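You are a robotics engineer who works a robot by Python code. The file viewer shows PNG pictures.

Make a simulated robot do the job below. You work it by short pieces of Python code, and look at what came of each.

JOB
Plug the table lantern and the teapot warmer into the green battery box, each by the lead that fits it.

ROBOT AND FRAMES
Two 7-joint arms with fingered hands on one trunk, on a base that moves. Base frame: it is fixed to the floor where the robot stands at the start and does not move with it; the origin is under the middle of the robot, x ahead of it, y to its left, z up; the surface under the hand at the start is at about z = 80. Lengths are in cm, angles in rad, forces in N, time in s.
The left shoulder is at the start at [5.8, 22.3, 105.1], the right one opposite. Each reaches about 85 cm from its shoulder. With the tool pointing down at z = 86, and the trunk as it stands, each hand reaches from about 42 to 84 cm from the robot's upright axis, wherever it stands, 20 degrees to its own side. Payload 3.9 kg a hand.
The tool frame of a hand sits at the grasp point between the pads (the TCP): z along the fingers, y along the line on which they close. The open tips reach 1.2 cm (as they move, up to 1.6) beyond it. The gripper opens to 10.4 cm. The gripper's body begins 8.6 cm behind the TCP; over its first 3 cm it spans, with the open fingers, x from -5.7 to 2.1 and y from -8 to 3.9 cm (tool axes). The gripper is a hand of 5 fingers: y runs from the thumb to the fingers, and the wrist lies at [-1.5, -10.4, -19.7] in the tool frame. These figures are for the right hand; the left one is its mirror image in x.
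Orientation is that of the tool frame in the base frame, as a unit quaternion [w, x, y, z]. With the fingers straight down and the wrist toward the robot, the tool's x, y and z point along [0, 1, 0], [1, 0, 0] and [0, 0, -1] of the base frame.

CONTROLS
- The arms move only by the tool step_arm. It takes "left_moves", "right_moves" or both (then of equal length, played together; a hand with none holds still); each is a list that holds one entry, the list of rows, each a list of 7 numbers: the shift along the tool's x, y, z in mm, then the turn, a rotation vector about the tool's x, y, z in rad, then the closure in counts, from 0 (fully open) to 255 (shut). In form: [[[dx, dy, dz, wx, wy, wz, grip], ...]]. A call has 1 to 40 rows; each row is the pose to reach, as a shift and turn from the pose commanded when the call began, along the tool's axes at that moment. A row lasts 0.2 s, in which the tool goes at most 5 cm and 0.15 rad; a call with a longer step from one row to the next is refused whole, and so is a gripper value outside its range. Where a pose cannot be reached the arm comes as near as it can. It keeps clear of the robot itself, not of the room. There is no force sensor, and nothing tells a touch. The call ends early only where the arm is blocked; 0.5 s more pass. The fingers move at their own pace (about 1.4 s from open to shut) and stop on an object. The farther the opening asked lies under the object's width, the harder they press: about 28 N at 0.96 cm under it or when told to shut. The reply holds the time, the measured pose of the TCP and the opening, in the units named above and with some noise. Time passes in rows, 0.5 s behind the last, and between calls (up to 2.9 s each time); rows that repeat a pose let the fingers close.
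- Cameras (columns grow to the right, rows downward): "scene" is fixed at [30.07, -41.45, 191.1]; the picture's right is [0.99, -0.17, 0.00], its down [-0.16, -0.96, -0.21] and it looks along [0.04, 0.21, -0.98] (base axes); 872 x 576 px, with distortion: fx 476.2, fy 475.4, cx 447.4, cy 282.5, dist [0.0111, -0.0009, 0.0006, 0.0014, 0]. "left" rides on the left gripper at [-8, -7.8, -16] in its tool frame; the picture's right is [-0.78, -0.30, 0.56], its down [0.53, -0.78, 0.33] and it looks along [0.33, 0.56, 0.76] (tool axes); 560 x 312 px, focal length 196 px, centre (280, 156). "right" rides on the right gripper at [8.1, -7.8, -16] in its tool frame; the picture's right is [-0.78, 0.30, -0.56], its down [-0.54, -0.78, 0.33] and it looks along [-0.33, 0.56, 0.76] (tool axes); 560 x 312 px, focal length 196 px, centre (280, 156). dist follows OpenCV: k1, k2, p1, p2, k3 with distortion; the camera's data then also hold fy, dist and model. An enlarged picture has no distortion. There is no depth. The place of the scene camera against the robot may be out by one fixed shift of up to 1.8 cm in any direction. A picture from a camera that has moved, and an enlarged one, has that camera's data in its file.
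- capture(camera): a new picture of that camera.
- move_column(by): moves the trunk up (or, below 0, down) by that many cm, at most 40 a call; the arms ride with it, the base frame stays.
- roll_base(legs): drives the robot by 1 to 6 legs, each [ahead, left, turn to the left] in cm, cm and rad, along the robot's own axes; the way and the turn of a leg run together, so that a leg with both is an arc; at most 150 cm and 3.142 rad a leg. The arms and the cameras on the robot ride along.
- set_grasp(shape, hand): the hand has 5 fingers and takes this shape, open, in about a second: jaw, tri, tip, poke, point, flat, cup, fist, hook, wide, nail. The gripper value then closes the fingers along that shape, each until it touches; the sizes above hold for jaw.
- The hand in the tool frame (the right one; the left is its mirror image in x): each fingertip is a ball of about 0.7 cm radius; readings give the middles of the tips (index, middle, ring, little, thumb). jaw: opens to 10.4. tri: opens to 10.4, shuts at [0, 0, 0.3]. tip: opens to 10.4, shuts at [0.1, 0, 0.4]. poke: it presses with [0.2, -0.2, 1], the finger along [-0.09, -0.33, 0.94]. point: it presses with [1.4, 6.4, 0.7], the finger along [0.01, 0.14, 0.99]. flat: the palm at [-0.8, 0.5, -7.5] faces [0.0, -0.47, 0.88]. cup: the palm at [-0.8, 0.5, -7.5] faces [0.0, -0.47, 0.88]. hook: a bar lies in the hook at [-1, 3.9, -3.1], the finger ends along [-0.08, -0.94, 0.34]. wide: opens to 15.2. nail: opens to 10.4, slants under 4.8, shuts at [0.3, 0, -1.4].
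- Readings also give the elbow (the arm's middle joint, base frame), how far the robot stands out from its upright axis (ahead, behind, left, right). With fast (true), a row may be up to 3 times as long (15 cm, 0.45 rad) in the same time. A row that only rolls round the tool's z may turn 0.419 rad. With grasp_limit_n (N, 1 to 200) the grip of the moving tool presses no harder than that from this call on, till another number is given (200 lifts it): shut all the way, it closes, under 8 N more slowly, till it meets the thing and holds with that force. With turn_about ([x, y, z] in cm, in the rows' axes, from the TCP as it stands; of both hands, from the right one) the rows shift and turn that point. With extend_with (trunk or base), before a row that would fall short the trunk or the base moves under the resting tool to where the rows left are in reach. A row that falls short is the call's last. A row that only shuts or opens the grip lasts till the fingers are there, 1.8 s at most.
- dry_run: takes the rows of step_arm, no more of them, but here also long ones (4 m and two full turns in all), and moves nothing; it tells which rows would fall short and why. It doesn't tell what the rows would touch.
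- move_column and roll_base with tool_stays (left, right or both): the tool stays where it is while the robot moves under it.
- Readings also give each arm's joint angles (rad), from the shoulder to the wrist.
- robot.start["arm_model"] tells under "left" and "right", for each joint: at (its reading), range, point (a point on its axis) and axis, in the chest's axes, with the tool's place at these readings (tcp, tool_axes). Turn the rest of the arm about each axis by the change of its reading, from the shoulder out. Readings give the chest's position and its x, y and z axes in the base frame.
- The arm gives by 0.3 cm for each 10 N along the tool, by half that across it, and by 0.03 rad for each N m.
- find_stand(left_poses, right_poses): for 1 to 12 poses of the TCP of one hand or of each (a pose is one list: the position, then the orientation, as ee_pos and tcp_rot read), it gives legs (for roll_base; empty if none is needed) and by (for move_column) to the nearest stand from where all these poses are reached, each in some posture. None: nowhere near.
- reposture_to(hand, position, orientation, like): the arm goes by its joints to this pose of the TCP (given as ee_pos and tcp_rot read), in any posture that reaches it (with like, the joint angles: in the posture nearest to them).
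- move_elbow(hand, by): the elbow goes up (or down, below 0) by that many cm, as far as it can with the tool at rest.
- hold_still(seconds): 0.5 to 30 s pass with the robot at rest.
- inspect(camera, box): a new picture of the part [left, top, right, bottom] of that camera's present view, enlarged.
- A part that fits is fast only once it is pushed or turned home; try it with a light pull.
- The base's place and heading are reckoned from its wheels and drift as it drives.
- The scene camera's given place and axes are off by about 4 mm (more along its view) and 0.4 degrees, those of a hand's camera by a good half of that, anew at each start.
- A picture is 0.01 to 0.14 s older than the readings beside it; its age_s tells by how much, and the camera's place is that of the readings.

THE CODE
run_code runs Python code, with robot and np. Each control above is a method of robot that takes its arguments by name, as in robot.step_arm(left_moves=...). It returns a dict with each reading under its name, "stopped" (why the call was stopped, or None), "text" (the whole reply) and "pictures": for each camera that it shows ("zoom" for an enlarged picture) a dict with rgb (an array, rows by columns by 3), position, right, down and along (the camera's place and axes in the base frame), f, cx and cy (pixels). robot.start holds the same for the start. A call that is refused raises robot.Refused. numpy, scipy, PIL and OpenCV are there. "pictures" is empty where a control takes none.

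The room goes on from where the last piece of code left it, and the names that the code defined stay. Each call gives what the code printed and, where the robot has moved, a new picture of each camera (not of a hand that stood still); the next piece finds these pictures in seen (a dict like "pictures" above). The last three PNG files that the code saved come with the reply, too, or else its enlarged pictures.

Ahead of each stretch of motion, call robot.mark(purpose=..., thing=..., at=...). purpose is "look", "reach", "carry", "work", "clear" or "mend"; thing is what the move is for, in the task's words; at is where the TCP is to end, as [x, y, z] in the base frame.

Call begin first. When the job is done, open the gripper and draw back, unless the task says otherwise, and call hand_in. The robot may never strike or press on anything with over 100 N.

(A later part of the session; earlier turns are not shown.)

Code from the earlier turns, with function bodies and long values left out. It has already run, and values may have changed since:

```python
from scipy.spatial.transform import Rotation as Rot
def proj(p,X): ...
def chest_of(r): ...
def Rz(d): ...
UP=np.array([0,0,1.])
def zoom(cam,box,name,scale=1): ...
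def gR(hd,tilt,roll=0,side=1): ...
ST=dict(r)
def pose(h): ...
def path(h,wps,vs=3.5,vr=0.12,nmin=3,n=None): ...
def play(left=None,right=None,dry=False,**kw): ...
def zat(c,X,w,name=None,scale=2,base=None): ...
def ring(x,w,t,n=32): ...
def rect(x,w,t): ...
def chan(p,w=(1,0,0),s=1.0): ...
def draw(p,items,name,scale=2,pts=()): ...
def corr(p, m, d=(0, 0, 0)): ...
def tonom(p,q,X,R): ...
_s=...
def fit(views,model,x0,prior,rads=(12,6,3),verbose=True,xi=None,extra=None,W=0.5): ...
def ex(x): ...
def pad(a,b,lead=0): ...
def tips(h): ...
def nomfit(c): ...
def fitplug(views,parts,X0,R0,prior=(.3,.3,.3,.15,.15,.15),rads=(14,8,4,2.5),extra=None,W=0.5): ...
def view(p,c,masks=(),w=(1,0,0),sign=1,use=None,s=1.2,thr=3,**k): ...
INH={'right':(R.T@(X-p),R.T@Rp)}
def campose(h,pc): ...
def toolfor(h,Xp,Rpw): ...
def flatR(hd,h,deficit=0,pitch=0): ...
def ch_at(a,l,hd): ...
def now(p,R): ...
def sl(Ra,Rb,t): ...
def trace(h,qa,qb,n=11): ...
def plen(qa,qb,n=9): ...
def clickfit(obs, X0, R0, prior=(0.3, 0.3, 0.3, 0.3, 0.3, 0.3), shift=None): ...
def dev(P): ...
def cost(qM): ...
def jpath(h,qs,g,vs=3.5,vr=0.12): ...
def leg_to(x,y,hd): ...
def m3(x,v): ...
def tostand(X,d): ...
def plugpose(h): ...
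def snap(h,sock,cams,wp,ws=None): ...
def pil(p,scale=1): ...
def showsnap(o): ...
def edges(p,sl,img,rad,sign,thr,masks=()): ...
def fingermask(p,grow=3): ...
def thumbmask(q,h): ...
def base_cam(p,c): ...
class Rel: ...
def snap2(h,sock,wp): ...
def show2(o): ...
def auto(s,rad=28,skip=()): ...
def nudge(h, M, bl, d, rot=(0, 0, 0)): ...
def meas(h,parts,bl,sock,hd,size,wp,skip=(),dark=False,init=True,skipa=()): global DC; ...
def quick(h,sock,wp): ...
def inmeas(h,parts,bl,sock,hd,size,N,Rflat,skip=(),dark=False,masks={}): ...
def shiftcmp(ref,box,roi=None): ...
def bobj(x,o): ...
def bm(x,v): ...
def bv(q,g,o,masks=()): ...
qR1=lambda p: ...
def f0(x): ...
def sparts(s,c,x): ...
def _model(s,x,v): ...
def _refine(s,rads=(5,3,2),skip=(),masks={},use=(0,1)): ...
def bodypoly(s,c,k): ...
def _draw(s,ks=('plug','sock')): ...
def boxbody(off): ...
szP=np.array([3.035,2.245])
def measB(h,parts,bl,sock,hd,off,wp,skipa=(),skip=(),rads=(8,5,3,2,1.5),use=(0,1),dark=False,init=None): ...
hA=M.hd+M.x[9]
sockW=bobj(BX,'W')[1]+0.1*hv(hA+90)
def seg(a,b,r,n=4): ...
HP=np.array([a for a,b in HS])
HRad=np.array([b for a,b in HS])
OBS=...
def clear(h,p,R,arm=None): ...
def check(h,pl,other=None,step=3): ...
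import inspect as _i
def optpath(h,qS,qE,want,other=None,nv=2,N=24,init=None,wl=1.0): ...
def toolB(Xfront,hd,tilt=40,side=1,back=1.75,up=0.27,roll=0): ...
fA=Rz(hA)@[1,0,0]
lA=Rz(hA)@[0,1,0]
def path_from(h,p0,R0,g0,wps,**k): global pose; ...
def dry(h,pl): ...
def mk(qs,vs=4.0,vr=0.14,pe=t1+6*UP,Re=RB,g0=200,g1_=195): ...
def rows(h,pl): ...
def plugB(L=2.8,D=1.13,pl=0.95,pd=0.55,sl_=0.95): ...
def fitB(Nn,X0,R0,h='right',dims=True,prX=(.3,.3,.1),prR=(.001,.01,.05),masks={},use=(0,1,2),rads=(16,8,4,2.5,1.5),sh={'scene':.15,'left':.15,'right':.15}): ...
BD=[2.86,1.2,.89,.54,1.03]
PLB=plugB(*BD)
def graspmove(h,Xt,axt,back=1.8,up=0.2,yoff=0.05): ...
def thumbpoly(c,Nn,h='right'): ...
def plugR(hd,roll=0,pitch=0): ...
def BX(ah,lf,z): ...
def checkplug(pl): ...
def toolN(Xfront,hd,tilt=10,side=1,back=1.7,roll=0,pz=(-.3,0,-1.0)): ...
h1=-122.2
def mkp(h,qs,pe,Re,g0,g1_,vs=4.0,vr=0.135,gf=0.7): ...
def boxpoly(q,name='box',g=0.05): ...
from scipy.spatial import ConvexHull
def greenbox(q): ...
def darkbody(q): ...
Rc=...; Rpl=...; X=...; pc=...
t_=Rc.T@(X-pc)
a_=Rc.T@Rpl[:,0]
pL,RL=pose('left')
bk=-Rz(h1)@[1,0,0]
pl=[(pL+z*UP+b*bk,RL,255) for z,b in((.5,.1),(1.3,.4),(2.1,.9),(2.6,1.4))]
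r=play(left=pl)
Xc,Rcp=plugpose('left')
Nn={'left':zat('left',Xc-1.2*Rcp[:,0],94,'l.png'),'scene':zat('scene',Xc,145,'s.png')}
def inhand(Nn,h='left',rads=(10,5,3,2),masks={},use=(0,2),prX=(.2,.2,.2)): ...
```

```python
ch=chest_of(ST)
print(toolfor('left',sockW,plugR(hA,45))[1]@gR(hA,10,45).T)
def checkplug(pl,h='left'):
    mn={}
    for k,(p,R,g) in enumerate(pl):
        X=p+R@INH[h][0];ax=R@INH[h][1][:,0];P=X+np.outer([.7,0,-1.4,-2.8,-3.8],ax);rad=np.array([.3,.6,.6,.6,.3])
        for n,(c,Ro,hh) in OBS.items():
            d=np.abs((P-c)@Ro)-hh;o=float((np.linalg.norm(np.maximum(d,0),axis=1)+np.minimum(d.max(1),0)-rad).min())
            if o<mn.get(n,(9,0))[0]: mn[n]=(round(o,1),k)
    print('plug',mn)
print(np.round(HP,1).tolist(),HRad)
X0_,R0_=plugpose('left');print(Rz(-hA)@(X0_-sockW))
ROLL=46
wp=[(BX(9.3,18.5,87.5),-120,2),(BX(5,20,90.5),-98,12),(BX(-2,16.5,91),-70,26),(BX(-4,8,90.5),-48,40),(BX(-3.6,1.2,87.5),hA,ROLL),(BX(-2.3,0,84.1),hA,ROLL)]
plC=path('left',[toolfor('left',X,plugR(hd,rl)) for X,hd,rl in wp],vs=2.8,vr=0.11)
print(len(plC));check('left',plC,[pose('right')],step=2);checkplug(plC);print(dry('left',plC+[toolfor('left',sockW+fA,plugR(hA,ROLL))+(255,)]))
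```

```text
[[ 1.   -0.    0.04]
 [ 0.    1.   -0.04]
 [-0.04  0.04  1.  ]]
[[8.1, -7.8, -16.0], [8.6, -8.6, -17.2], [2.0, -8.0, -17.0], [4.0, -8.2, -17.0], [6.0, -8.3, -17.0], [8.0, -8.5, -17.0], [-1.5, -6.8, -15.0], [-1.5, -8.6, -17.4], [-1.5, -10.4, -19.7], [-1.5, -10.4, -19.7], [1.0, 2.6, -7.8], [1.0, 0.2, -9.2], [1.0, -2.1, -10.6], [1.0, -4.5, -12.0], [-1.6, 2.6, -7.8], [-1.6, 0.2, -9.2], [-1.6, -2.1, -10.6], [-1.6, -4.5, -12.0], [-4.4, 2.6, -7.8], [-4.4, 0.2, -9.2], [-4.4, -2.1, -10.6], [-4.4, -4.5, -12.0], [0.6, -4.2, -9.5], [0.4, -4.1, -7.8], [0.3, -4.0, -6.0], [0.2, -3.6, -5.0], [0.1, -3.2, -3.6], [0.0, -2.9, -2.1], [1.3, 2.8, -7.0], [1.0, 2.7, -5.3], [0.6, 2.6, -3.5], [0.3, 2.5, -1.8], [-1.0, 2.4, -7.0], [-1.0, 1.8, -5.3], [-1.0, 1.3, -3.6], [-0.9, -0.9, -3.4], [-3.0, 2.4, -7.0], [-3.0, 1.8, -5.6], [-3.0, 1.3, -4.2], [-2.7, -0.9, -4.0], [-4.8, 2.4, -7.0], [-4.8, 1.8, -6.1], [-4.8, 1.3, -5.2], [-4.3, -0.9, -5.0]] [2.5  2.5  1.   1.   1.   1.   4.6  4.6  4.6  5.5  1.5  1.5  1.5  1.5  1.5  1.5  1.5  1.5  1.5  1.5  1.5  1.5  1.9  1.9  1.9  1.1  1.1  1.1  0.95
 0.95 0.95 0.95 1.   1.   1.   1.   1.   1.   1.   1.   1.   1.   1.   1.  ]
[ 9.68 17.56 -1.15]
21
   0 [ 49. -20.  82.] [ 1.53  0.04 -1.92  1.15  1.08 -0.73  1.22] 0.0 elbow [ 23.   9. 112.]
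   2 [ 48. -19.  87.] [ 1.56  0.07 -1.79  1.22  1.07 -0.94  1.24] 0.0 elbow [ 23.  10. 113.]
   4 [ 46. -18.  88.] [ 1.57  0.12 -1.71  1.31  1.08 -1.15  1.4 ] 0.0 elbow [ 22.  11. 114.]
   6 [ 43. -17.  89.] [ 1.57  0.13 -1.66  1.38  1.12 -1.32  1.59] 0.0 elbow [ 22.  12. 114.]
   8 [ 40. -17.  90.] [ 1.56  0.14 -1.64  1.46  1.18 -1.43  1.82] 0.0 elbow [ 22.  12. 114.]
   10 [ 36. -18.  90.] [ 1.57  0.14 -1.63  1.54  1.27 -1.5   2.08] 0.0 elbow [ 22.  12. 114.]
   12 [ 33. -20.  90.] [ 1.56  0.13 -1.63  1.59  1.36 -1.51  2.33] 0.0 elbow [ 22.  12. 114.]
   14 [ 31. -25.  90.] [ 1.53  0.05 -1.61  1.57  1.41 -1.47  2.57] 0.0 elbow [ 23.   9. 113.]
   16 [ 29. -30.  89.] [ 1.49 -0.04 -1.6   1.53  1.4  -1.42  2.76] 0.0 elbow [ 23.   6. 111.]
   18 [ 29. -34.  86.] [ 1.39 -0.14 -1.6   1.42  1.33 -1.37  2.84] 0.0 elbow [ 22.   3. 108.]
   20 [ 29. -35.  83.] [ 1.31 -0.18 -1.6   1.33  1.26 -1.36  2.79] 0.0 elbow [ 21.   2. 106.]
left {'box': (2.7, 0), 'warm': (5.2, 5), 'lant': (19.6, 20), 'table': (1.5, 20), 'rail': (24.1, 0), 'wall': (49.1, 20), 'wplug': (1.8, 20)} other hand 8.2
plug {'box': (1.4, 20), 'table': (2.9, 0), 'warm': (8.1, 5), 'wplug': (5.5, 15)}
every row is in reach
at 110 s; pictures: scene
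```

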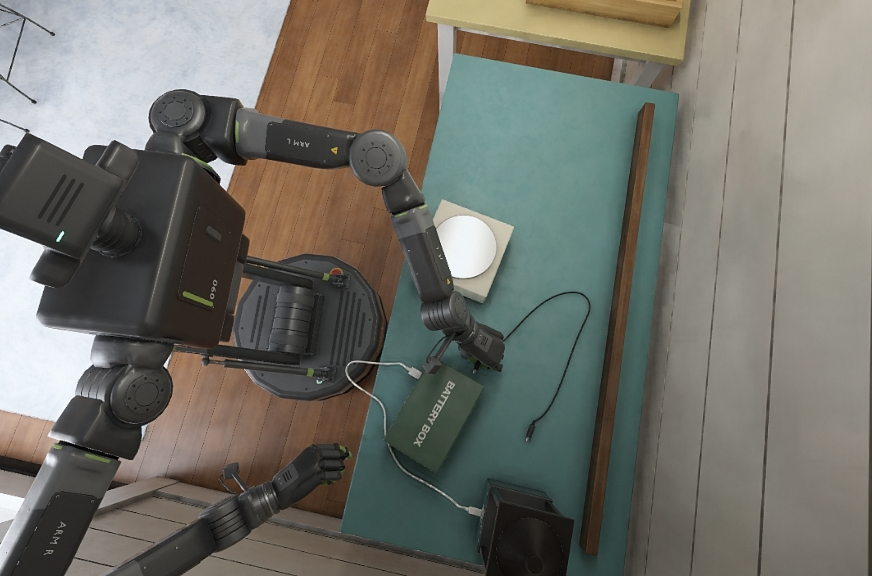

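```python
HP0,HRad0=HP.copy(),HRad.copy()
HP=np.vstack([HP0,[[0.4,3.6,-2.6],[0.7,5.0,-4.7],[0.9,4.0,-6.8],[0.1,-4.0,-2.9],[0.2,-4.2,-4.8]]]);HRad=np.r_[HRad0,[.85,.95,.95,1.1,1.2]]
pL,RL=pose('left')
pl=path('left',[(pL+3.0*UP+0.6*lA-0.3*fA,RL)],n=6)
robot.mark(purpose='carry',thing='black lead, first plug to the battery box',at=[float(x) for x in plC[-1][0]])
r=play(left=pl,grasp_limit_n=8)
print(ST['left_fingertips'])
Xc,Rcp=plugpose('left')
Nn={'left':zat('left',Xc-1.2*Rcp[:,0],94,'l.png'),'scene':zat('scene',Xc,145,'s.png')}
inhand(Nn);
```

```text
left rows 6 err [-0.2   0.03  0.16] [-0.11 -0.06 -0.09]
["left joints allow a turn about the tool's z of: [0.349, -1.222]"]
clock 111.3; stopped None; 
left [37.82, -36.22, 84.74] [0.042, 0.873, 0.48, -0.076] open 0.65 idx [-0.28, 0.91, -1.34] th [-0.24, -1.31, -1.55] 
   q [1.614, 0.07, -1.963, 1.227, 1.129, -0.712, 1.243] elbow [ 22.67  10.07 115.07]
right [6.92, -52.49, 89.38] [0.365, 0.376, 0.85, 0.059] open 2.41 idx [-0.07, 1.78, 0.4] th [0.04, -1.93, 0.33] 
   q [0.524, 1.902, -1.384, 2.321, -1.866, -0.476, 2.361] elbow [ -5.5  -69.55 123.84]
[[-0.28, 0.91, -1.34], [0.75, -0.3, -5.82], [2.43, -0.49, -6.52], [3.67, -0.5, -7.01], [-0.24, -1.31, -1.55]]
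n [121, 4] med [0.71, 0.31]
X [ 36.65 -37.71  86.09] hd -127.0 pitch 2.7 dims [2.86 1.2  0.89 0.54 1.03] shifts [-0.    0.    0.    0.02  0.07 -0.01]
in hand [-1.98 -0.38 -1.08] [-0.99 -0.08  0.12]
0 [-1.82  1.15  0.05]
4 [-1.71 -1.07  0.25]
at 111 s; pictures: scene, left, s.png, o1.png, o2.png
```

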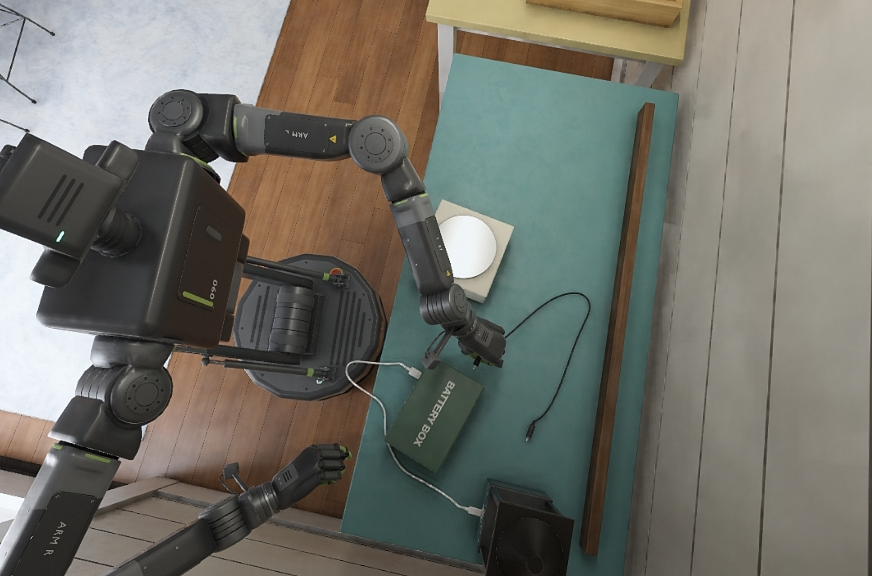

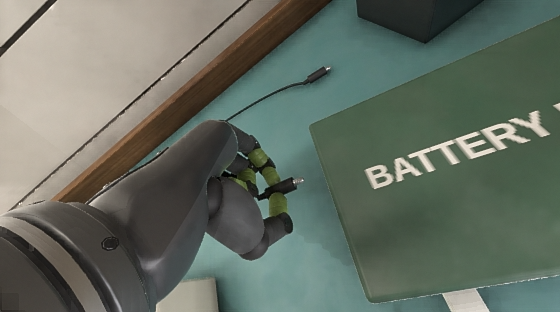

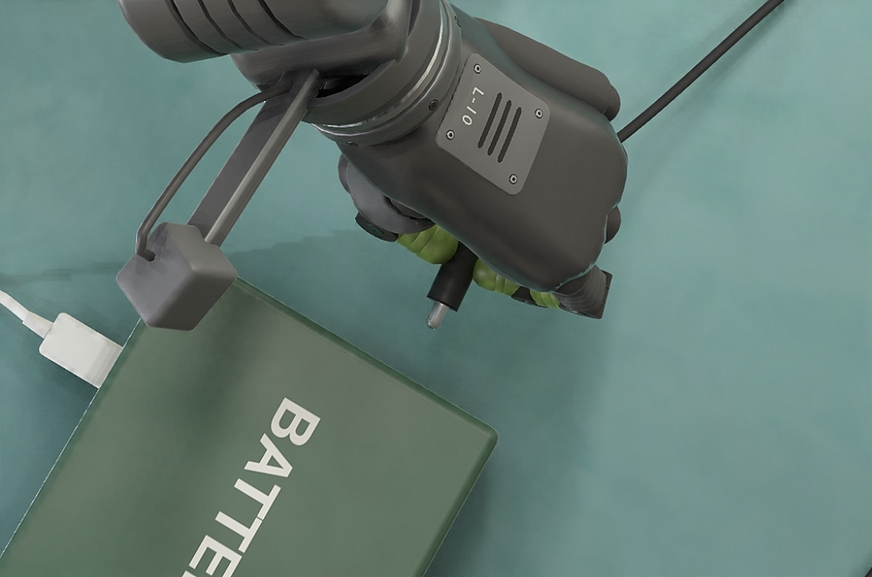

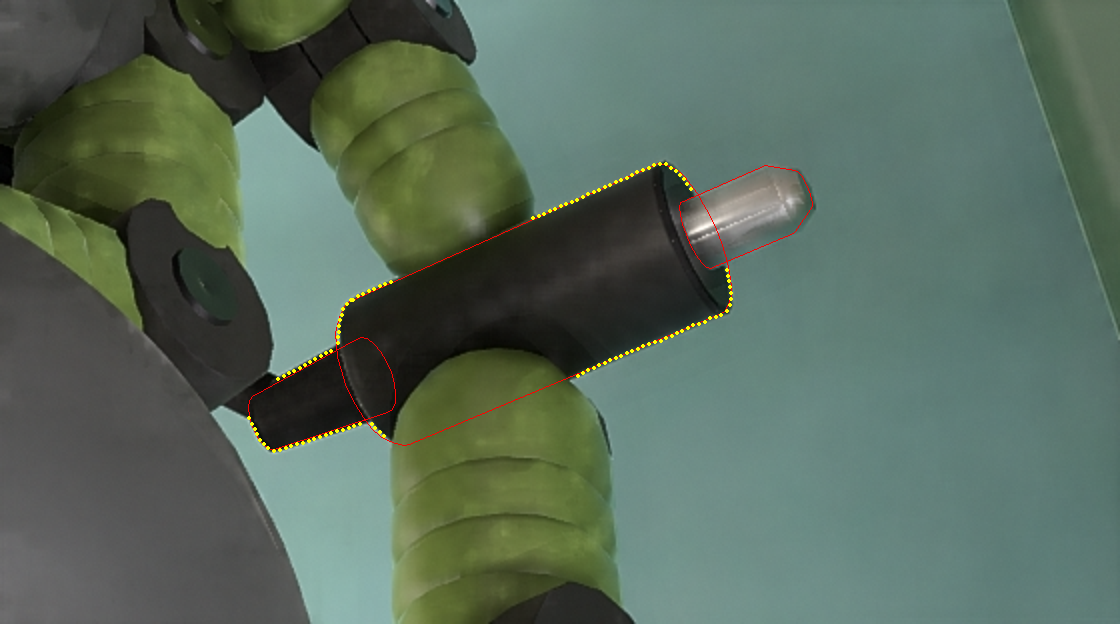

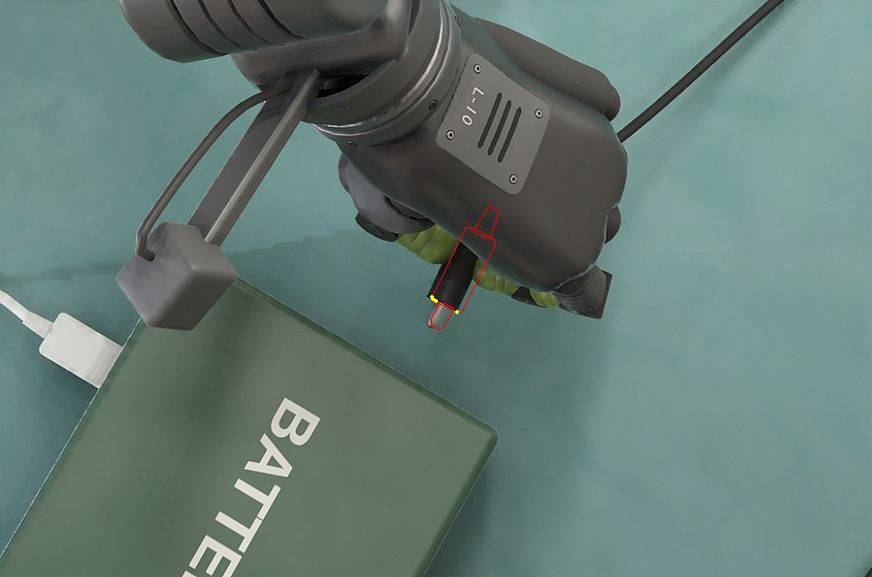

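```python
ch=chest_of(ST)
wp=[(BX(7,19.5,88.8),-116,6),(BX(3,19.5,90.3),-94,15),(BX(-2,16.5,90.8),-70,26),(BX(-4,8,90.3),-48,40),(BX(-3.6,1.2,87.5),hA,ROLL),(BX(-2.3,0,84.1),hA,ROLL)]
W1=[toolfor('left',X,plugR(hd,rl)) for X,hd,rl in wp]
plC=path('left',W1,vs=2.6,vr=0.11);check('left',plC,[pose('right')],step=4);checkplug(plC)
pl=path('left',W1[:3],vs=2.6,vr=0.11);print(dry('left',pl))
r=play(left=pl)
print(ST['left_fingertips'])
Xc,Rcp=plugpose('left')
Nn={'left':zat('left',Xc-1.2*Rcp[:,0],94,'l.png')}
inhand(Nn);
```

```text
0 [ 48. -20.  85.] [ 1.58  0.09 -1.9   1.24  1.1  -0.78  1.23] 0.0 elbow [ 23.  11. 114.]
   4 [ 44. -17.  88.] [ 1.59  0.13 -1.72  1.37  1.11 -1.22  1.49] 0.0 elbow [ 22.  12. 114.]
   8 [ 39. -17.  89.] [ 1.58  0.13 -1.66  1.47  1.23 -1.47  1.91] 0.0 elbow [ 22.  12. 114.]
   12 [ 33. -21.  89.] [ 1.57  0.1  -1.64  1.56  1.41 -1.5   2.39] 0.0 elbow [ 23.  11. 114.]
   16 [ 29. -31.  88.] [ 1.49 -0.07 -1.62  1.49  1.44 -1.41  2.79] 0.0 elbow [ 23.   5. 111.]
   20 [ 29. -35.  83.] [ 1.33 -0.19 -1.61  1.3   1.32 -1.35  2.79] 0.0 elbow [ 21.   1. 107.]
left {'box': (2.9, 20), 'warm': (4.9, 4), 'lant': (19.2, 20), 'table': (1.3, 20), 'rail': (23.9, 0), 'wall': (48.8, 20), 'wplug': (1.3, 20)} other hand 7.3
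plug {'box': (1.4, 20), 'table': (3.4, 20), 'warm': (8.0, 4), 'wplug': (5.2, 14)}
every row is in reach
left rows 12 err [ 0.17 -0.08  0.14] [ 0.46 -0.08 -0.19]
["left joints allow a turn about the tool's z of: [1.396, -1.571]"]
clock 114.7; stopped None; 
left [26.24, -30.08, 89.65] [-0.086, 0.515, 0.827, -0.207] open 0.65 idx [-0.28, 0.91, -1.34] th [-0.24, -1.31, -1.55] 
   q [1.73, 0.091, -1.843, 1.52, 1.487, -1.365, 2.194] elbow [ 22.71  10.84 119.19]
right [6.9, -52.49, 89.39] [0.367, 0.375, 0.849, 0.059] open 2.41 idx [-0.07, 1.78, 0.4] th [0.04, -1.93, 0.33] 
   q [0.522, 1.89, -1.389, 2.313, -1.862, -0.476, 2.353] elbow [ -5.27 -70.09 123.86]
[[-0.28, 0.91, -1.34], [0.75, -0.3, -5.82], [2.43, -0.49, -6.52], [3.67, -0.5, -7.01], [-0.24, -1.31, -1.55]]
n [124] med [0.74]
X [ 27.21 -31.9   90.88] hd -71.2 pitch 1.4 dims [2.86 1.2  0.89 0.54 1.03] shifts [-0. -0.  0.]
in hand [-2.05 -0.5  -1.22] [-0.99 -0.11  0.11]
0 [-1.91  1.22 -0.07]
4 [-1.73 -1.    0.13]
at 115 s; pictures: scene, left, l.png, o1.png
```

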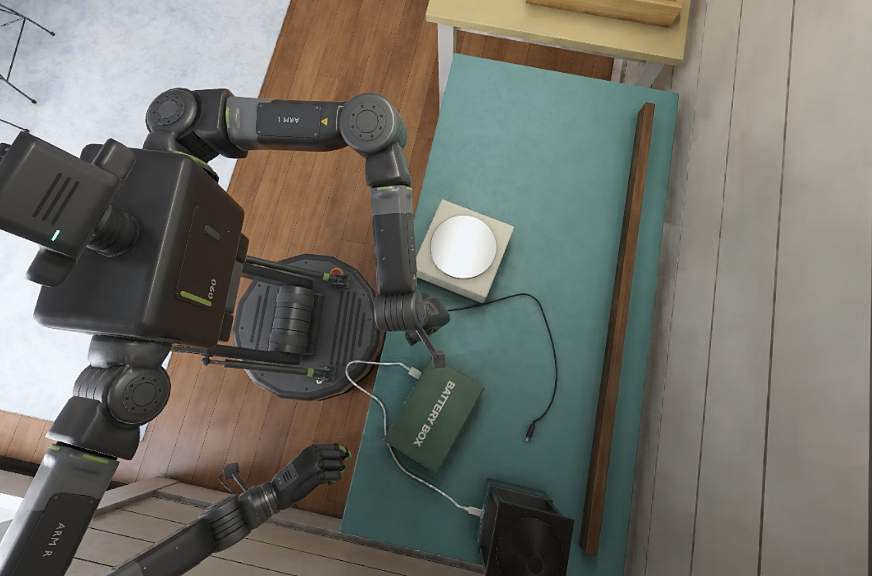

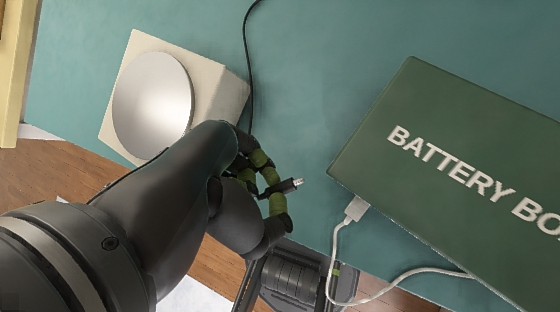

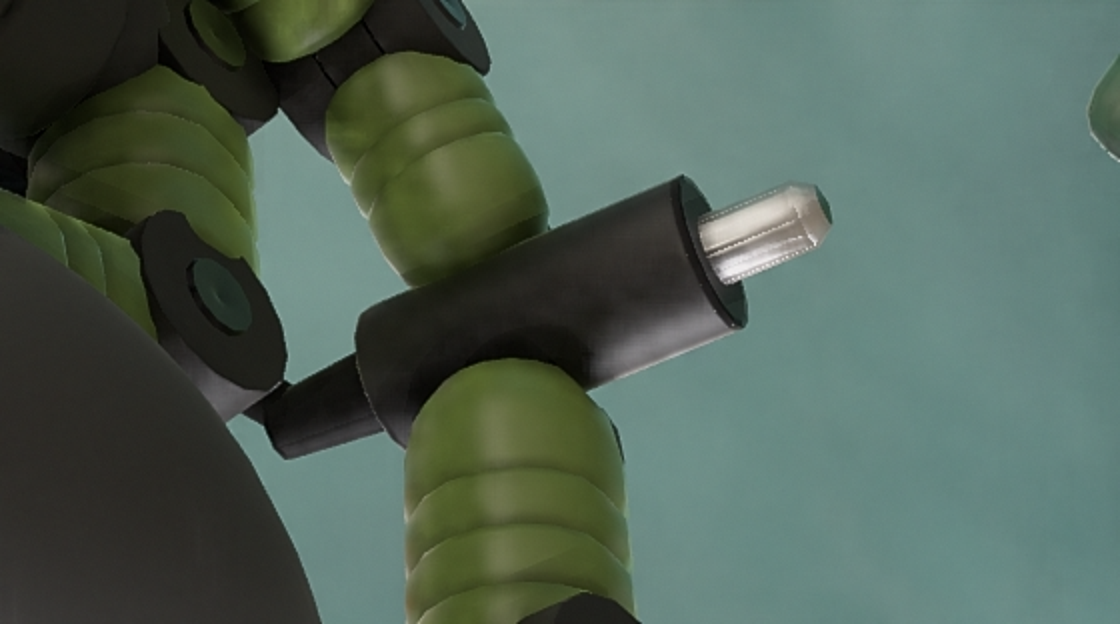

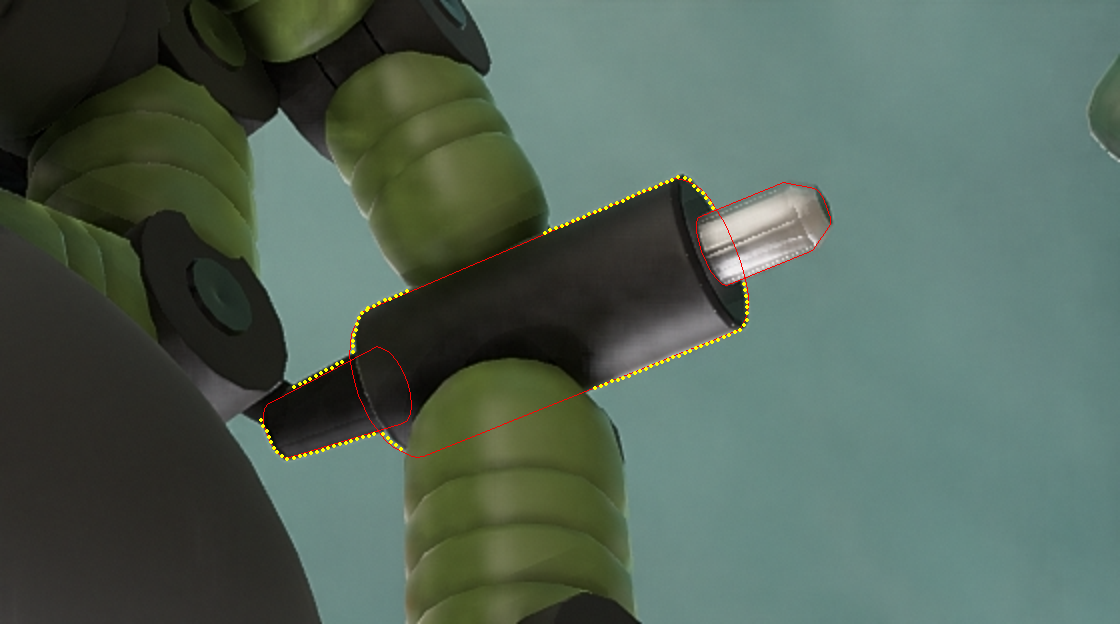

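```python
def setinh(h,t,ax):
    ax=np.array(ax,float);ax/=np.linalg.norm(ax);R0=INH[h][1];v=np.cross(R0[:,0],ax);INH[h]=(np.array(t,float),Rot.from_rotvec(v).as_matrix()@R0)
setinh('left',(-1.99,-0.43,-1.09),(-0.99,-0.095,0.12))
W1=[toolfor('left',X,plugR(hd,rl)) for X,hd,rl in [(BX(-4,8,90.3),-48,40),(BX(-3.6,1.2,87.5),hA,ROLL),(BX(-2.1,0,84.1),hA,ROLL)]]
pl=path('left',W1,vs=2.4,vr=0.11);check('left',pl,[pose('right')],step=4);checkplug(pl);t=dry('left',pl+[toolfor('left',sockW+fA,plugR(hA,ROLL))+(255,)]);print(t)
if t.startswith('every'):
    r=play(left=pl)
    print(ST['left_fingertips'])
    Xc,Rcp=plugpose('left')
    Nn={'left':zat('left',Xc-0.7*Rcp[:,0],110,'l.png'),'right':zat('right',Xc,94,'r.png'),'scene':zat('scene',Xc,145,'s.png')}
```

```text
0 [ 35. -19.  90.] [ 1.71  0.08 -1.82  1.51  1.48 -1.38  2.21] 0.0 elbow [ 22.  10. 119.]
   4 [ 31. -26.  89.] [ 1.61  0.01 -1.72  1.51  1.54 -1.39  2.6 ] 0.0 elbow [ 23.   8. 116.]
   8 [ 28. -34.  87.] [ 1.47 -0.14 -1.67  1.41  1.46 -1.33  2.85] 0.0 elbow [ 22.   3. 111.]
   11 [ 29. -35.  83.] [ 1.35 -0.21 -1.64  1.26  1.36 -1.33  2.78] 0.0 elbow [ 21.   1. 108.]
left {'box': (2.6, 11), 'warm': (7.6, 0), 'lant': (18.9, 11), 'table': (1.3, 11), 'rail': (37.4, 0), 'wall': (48.8, 11), 'wplug': (1.3, 11)} other hand 7.2
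plug {'box': (1.2, 11), 'wplug': (5.3, 4), 'table': (3.4, 11)}
every row is in reach
left rows 12 err [-0.29 -0.03 -0.01] [-0.41 -0.04  0.29]
["left joints allow a turn about the tool's z of: [6.283, -0.698]"]
clock 117.5; stopped None; 
left [14.22, -43.69, 82.99] [-0.094, 0.247, 0.887, -0.379] open 0.63 idx [-0.41, 0.86, -1.33] th [-0.32, -1.26, -1.48] 
   q [1.326, -0.192, -1.614, 1.293, 1.321, -1.349, 2.8] elbow [ 21.31   1.35 106.55]
right [6.88, -52.48, 89.39] [0.367, 0.375, 0.849, 0.059] open 2.41 idx [-0.07, 1.78, 0.4] th [0.04, -1.93, 0.33] 
   q [0.525, 1.895, -1.388, 2.318, -1.861, -0.475, 2.351] elbow [ -5.52 -69.84 123.78]
[[-0.41, 0.86, -1.33], [0.75, -0.3, -5.82], [2.43, -0.49, -6.52], [3.67, -0.5, -7.01], [-0.32, -1.26, -1.48]]
at 118 s; pictures: scene, left, l.png, r.png, s.png
```

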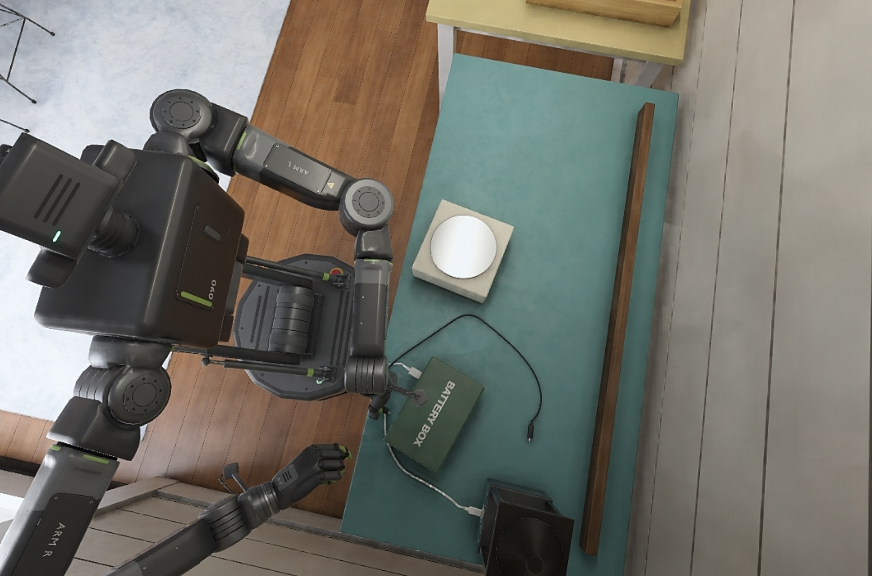

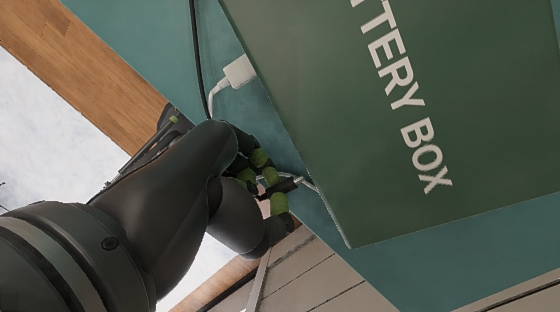

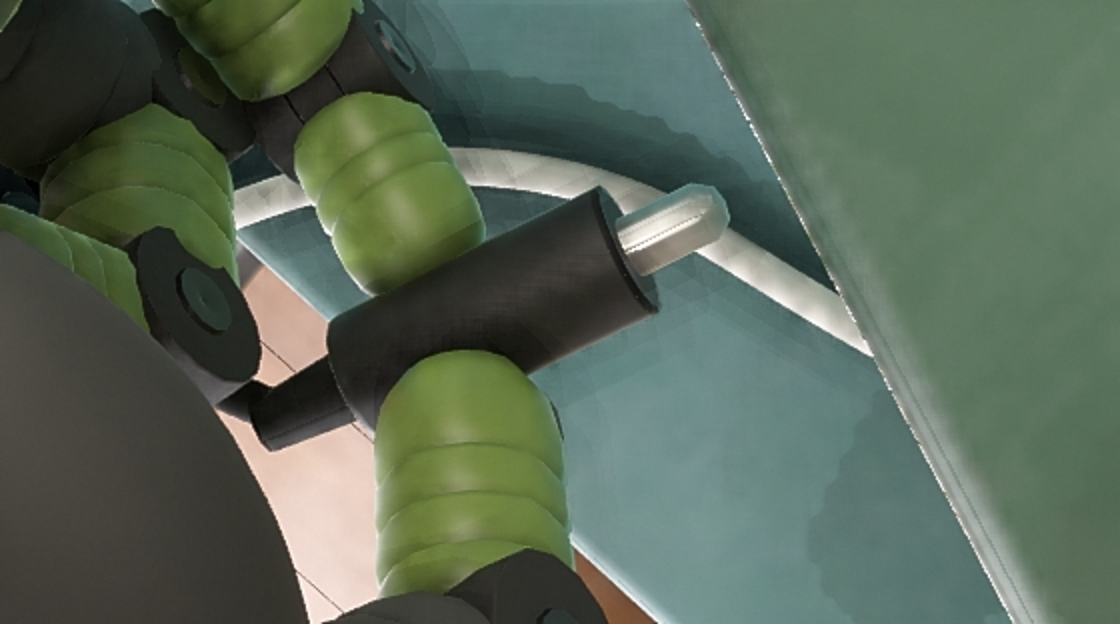

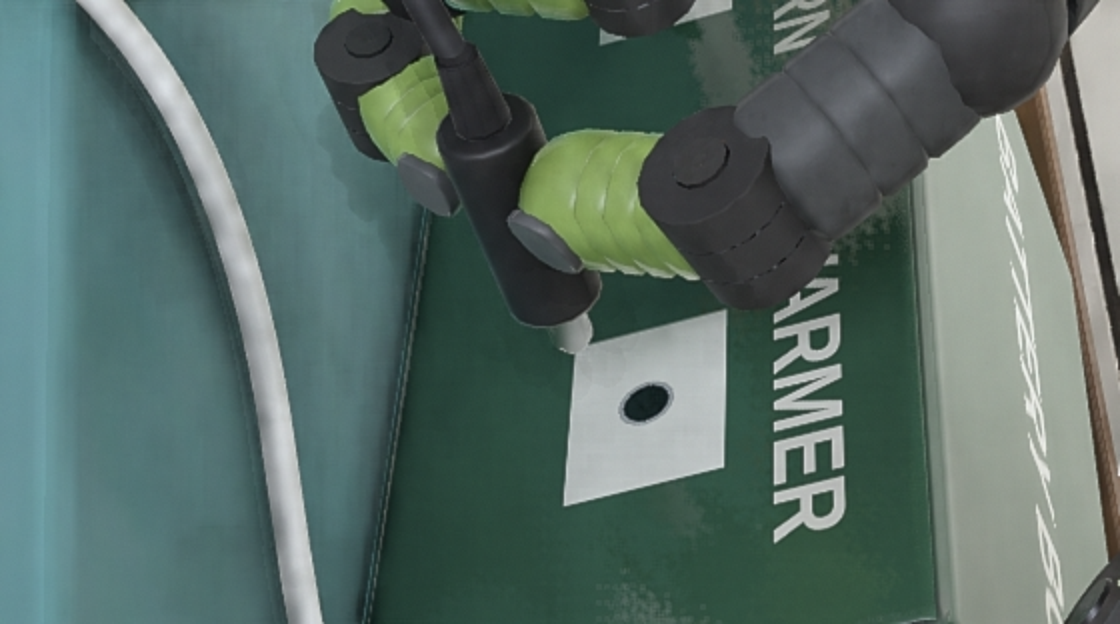

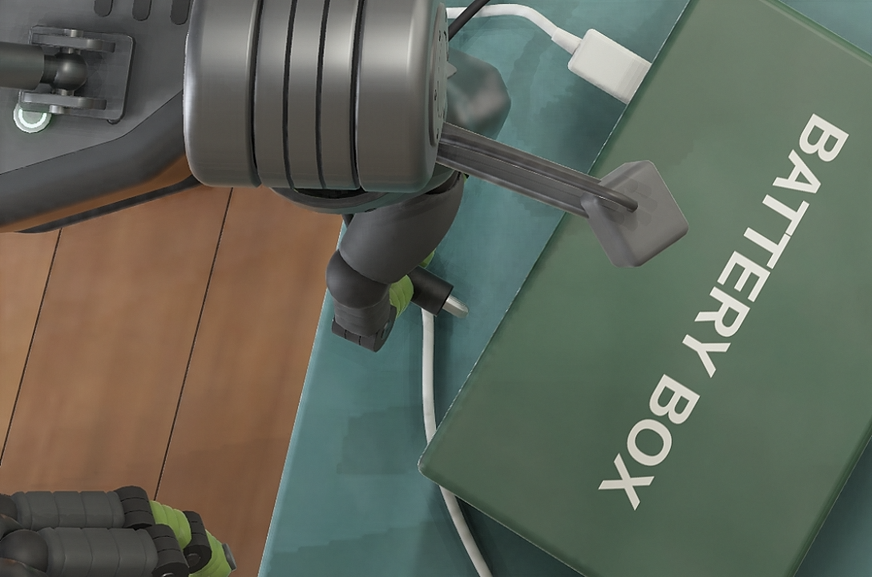

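```python
def thumbmask(q,h):
    p,R=pose(h);t=np.array(ST[h+'_fingertips'][4]);P=np.vstack([p+R@t+_s*.9,p+R@(t+[0,-2.7,-1.3])+_s*1.2]);uv=proj(q,P);return uv[ConvexHull(uv).vertices]
def measP(sock,hd,off=None,h='left',wp={'left':94,'right':94,'scene':145},rads=(14,8,4,2.5,1.5),dims=False,masks={},plate=('right',),useP=None,body=None,sbox=[370,340,510,490],X0=None,R0=None,quiet=False,pw=(1,0,0),pthr=3,x_init=None):
    Xc,Rc_=plugpose(h) if X0 is None else(X0,R0)
    N={c:zat(c,(Xc-1.0*Rc_[:,0])*0.7+sock*0.3,wp[c]) for c in wp};Q={c:base_cam(N[c],c) for c in N};cams=list(N)
    if body is None and off is not None: body=boxbody(off)['scene']
    if body is not None: Qb=base_cam(zoom('scene',sbox,'tmp.png'),'scene')
    x0=np.r_[np.zeros(10),BD,np.zeros(3*len(cams))]
    pr=np.r_[.4,.4,.4,.001,.15,.15,.5,.5,.3,.5,[.1,.03,.08,.02,.1] if dims else [1e-4]*5,np.concatenate([[.03]*3 if c==h else [.2]*3 for c in cams])]
    cm=lambda x,q,c:corr(q,np.r_[x[15+3*cams.index(c):18+3*cams.index(c)],0,0,0])
    pz=lambda x:(Xc+x[:3],Rc_@Rot.from_rotvec(x[3:6]).as_matrix());sz=lambda x:(sock+x[6:9],Rz(hd+x[9]))
    def m(x,v):
        q=cm(x,v['p'],v['c'])
        if v['k']=='plug': return (plugB(*x[10:15]),)+tonom(v['p'],q,*pz(x))
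        return (v['parts'],)+tonom(v['p'],q,*sz(x))
    V=[]
    for c in cams:
        q=Q[c];mk=list(masks.get(c,[]))+[fingermask(q,2)]
        V.append(dict(p=q,c=c,k='plug',img=chan(q,(-1,1,0),.8),sign=-1,thr=1.2,use=(useP or {}).get(c,[0,1,2] if c!='scene' else [0,1]),step=3,masks=mk+([thumbmask(q,h)] if c!=h else []),rs=1))
        if c in plate:
            occ=[]
            for pt in PLB[:2]: uv=proj(q,pt@Rc_.T+Xc);uv=uv[ConvexHull(uv).vertices];occ.append(uv.mean(0)+(uv-uv.mean(0))*1.3)
            V.append(dict(p=q,c=c,k='sock',parts=[rect(0,*szP)],img=chan(q,pw,.8),sign=1,thr=pthr,step=3,masks=mk+occ+[thumbmask(q,h)],rs=1.3))
    if body is not None: V.append(dict(p=Qb,c='scene',k='sock',parts=body[0],img=chan(Qb,body[2],1.0),sign=body[1],thr=1.5,step=4,masks=list(masks.get('body',[]))+[fingermask(Qb)]))
    x=fit(V,m,x0,pr,rads=rads,xi=x_init)
    X,R=pz(x);Sx,Sr=sz(x);Rr=Sr.T@R;tip=Sr.T@(X+R[:,0]*x[12]-Sx)
    print('socket',Sx,round(hd+x[9],2),'| tip (ahead,left,up)',tip,'front',Sr.T@(X-Sx),'yaw %.1f pitch up %.1f'%tuple(np.degrees([np.arctan2(Rr[1,0],Rr[0,0]),np.arcsin(Rr[2,0])])),'dims' if dims else '',x[10:15] if dims else '')
    pc,Rc=campose(h,N[h]) if h in N else pose(h);sh=(cm(x,Q[h],h)['position']-Q[h]['position']) if h in N else 0
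    ih=(Rc.T@(X-pc-sh),Rc.T@R);print('in hand',ih[0],ih[1][:,0],'shifts',x[15:])
    for i,c in enumerate(cams):
        draw(cm(x,Q[c],c),[(plugB(*x[10:15]),X,R),([rect(0,*szP),ring(0,.6,.6)]+(body[0] if body is not None and c=='scene' else []),Sx,Sr)],'o%d.png'%(i+1),1 if c=='scene' else 2,pts=[e[6] for v in V if v['p'] is Q[c] for e in v['E']])
    return dict(X=X,R=R,Sx=Sx,Sr=Sr,tip=tip,ih=ih,x=x,N=N,Q=Q,V=V,dims=x[10:15])
M=measP(sockW,hA,-5,dims=True)
```

```text
n [114, 67, 98, 37, 297] med [0.3, 0.25, 0.28, 0.24, 0.02]
socket [ 18.11 -45.52  84.06] -40.05 | tip (ahead,left,up) [-1.42 -0.19 -0.38] front [-2.31 -0.2  -0.28] yaw 0.6 pitch up -6.2 dims [2.82 1.21 0.9  0.51 1.04]
in hand [-1.92 -0.35 -1.08] [-0.98 -0.01  0.2 ] shifts [ 0.    0.   -0.   -0.03 -0.15 -0.02  0.09  0.04  0.07]
at 118 s; pictures: o1.png, o2.png, o3.png
```

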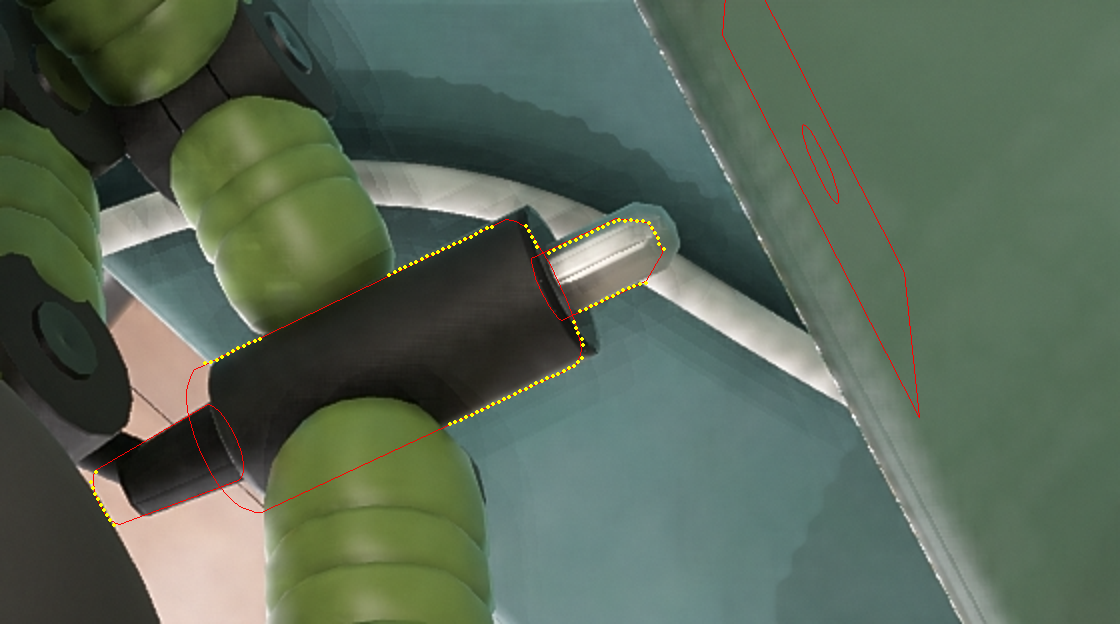

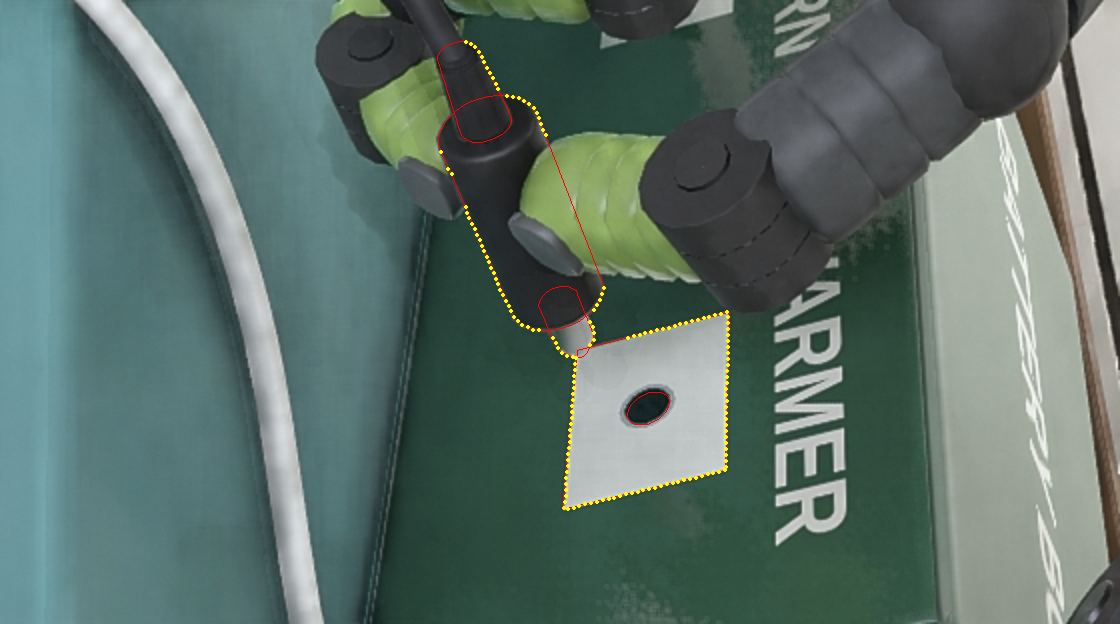

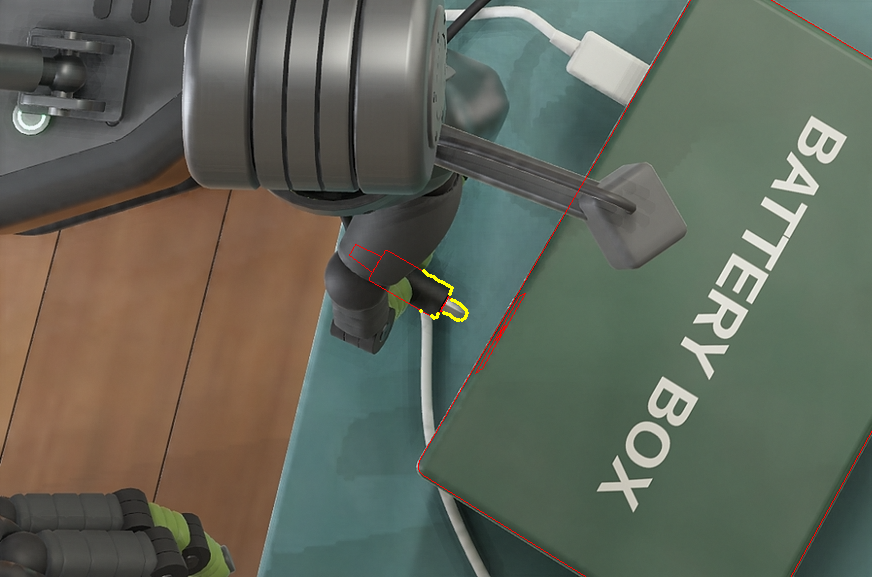

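```python
src=_i.getsource(measP)
src=src.replace("img=chan(q,(-1,1,0),.8),sign=-1,thr=1.2,use=(useP or {}).get(c,[0,1,2] if c!='scene' else [0,1])","img=chan(q,CHN.get(c,(-1,1,0)),.8),sign=-1,thr=1.2 if c not in CHN else 2.5,use=(useP or USEP).get(c,[0,1,2] if c!='scene' else [0,1])")
exec(src);measP_src=src
CHN={'left':(0,1,0)};USEP={'left':[0,2]}
M=measP(sockW,hA,-5,dims=True,X0=M['X']+0.15*fA,R0=M['R'])
```

```text
n [129, 70, 99, 39, 298] med [0.31, 0.29, 0.2, 0.21, 0.12]
socket [ 18.2  -45.61  83.96] -40.03 | tip (ahead,left,up) [-1.43 -0.17 -0.39] front [-2.32 -0.19 -0.29] yaw 1.3 pitch up -6.6 dims [2.79 1.2  0.9  0.54 1.02]
in hand [-2.04 -0.28 -0.99] [-0.98  0.    0.2 ] shifts [-0.    0.01 -0.   -0.1  -0.04  0.13  0.2   0.13  0.13]
at 118 s; pictures: o1.png, o2.png, o3.png
```

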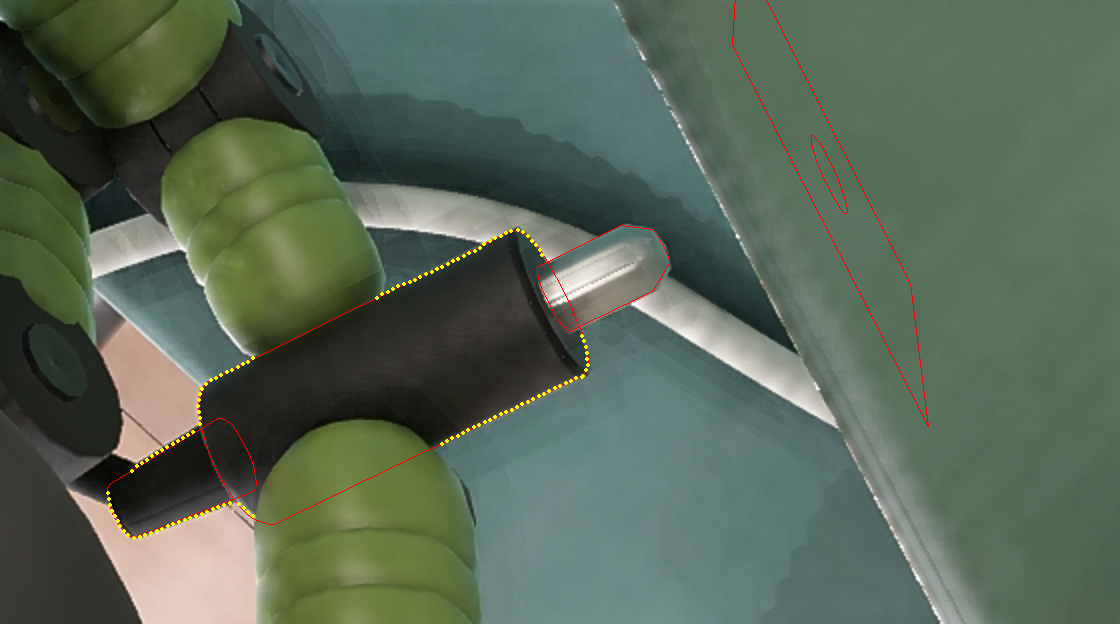

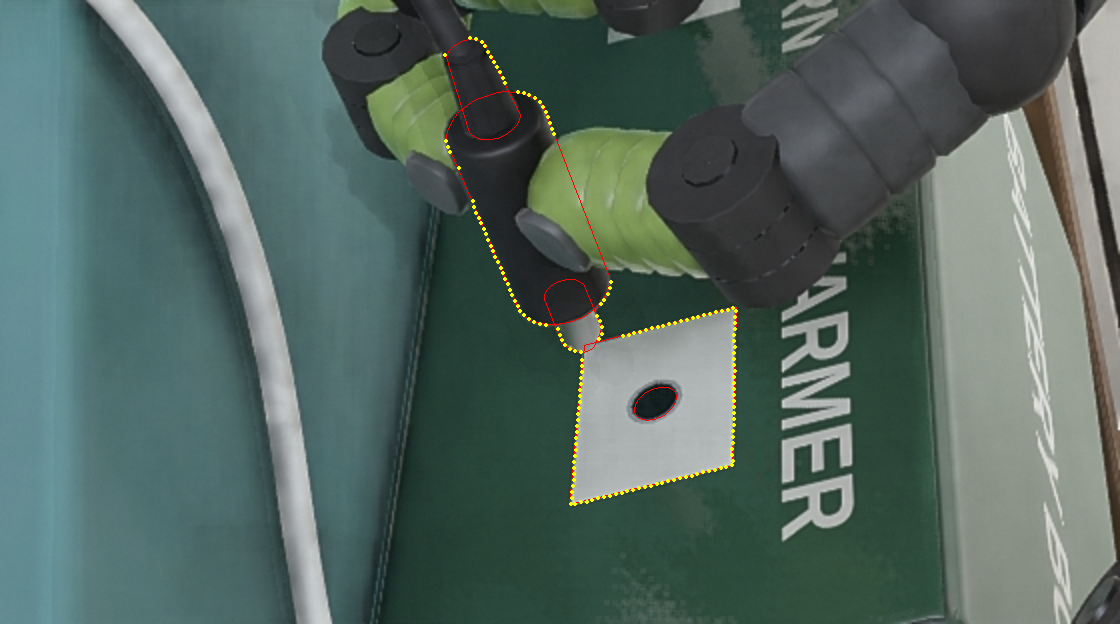

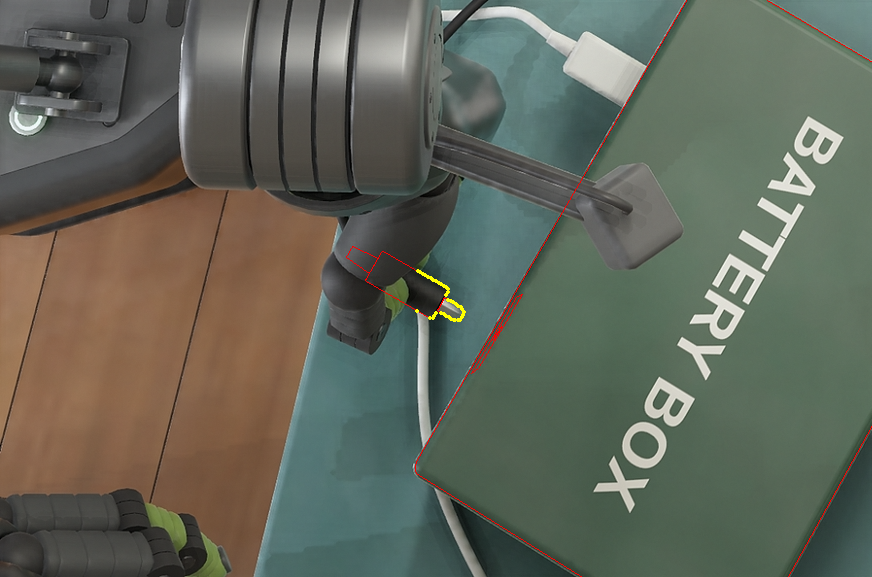

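```python
BD=[2.8,1.2,.9,.54,1.02];PLB=plugB(*BD);blB=.9
def aim(M,h,tip_to,drot=None,droll=0,frac=1.0):
    # tool pose that puts the pin tip at tip_to (socket axes) and turns the plug square
    INH[h]=M['ih'];X,R=plugpose(h);p,Rt=pose(h);Sr=M['Sr'];tip=X+R[:,0]*blB
    v=np.cross(M['R'][:,0],Sr[:,0])*frac if drot is None else Sr@np.radians(drot)
    Q=Rot.from_rotvec(Sr[:,0]*np.radians(-droll)).as_matrix()@Rot.from_rotvec(v).as_matrix()
    return tip+Sr@(np.array(tip_to)-M['tip'])+Q@(p-tip),Q@Rt
ch=chest_of(ST)
p1,R1=aim(M,'left',(-0.3,0,0));pl=path('left',[(p1,R1)],n=4)
ext=[(p1+M['Sr'][:,0]*d,R1,255) for d in(1,2)]
check('left',pl+ext[:1],step=2);t=dry('left',pl+ext);print(t)
if t.startswith('every'):
    robot.mark(purpose='work',thing='black lead, first plug into the battery box',at=[float(x) for x in p1+1.2*fA])
    r=play(left=pl);print(ST['left_fingertips'])
    M=measP(M['Sx'],hA-.3,-5)
```

```text
0 [ 29. -36.  83.] [ 1.31 -0.2  -1.6   1.29  1.29 -1.36  2.79] 0.0 elbow [ 21.   1. 106.]
   2 [ 30. -36.  83.] [ 1.27 -0.18 -1.57  1.33  1.17 -1.34  2.79] 0.0 elbow [ 21.   2. 105.]
   4 [ 31. -36.  83.] [ 1.24 -0.19 -1.53  1.28  1.13 -1.36  2.74] 0.0 elbow [ 20.   1. 104.]
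left {'box': (1.0, 4), 'warm': (11.0, 4), 'lant': (18.9, 4), 'table': (1.3, 1), 'rail': (39.9, 4), 'wall': (48.4, 4), 'wplug': (1.2, 2)} other hand 99
every row is in reach
left rows 4 err [ 0.27  0.02 -0.24] [-0.14 -0.   -0.1 ]
["left joints allow a turn about the tool's z of: [6.283, -0.698]"]
clock 118.8; stopped None; 
left [15.58, -44.28, 82.82] [-0.05, 0.277, 0.872, -0.4] open 0.63 idx [-0.41, 0.86, -1.33] th [-0.32, -1.26, -1.48] 
   q [1.293, -0.168, -1.592, 1.34, 1.178, -1.321, 2.8] elbow [ 21.04   1.8  105.44]
right [6.88, -52.5, 89.4] [0.367, 0.375, 0.849, 0.059] open 2.41 idx [-0.07, 1.78, 0.4] th [0.04, -1.93, 0.33] 
   q [0.525, 1.901, -1.386, 2.321, -1.862, -0.475, 2.356] elbow [ -5.52 -69.84 123.78]
[[-0.41, 0.86, -1.33], [0.75, -0.3, -5.82], [2.43, -0.49, -6.52], [3.67, -0.5, -7.01], [-0.32, -1.26, -1.48]]
n [125, 59, 70, 42, 300] med [0.42, 0.31, 0.21, 0.26, 0.23]
socket [ 18.24 -45.59  83.98] -40.04 | tip (ahead,left,up) [-0.18  0.02 -0.13] front [-1.08  0.01 -0.12] yaw 0.4 pitch up -0.4  
in hand [-2.   -0.23 -0.91] [-0.98  0.01  0.19] shifts [-0.    0.01 -0.   -0.05 -0.07  0.03  0.22  0.09  0.11]
at 119 s; pictures: scene, left, o1.png, o2.png, o3.png
```

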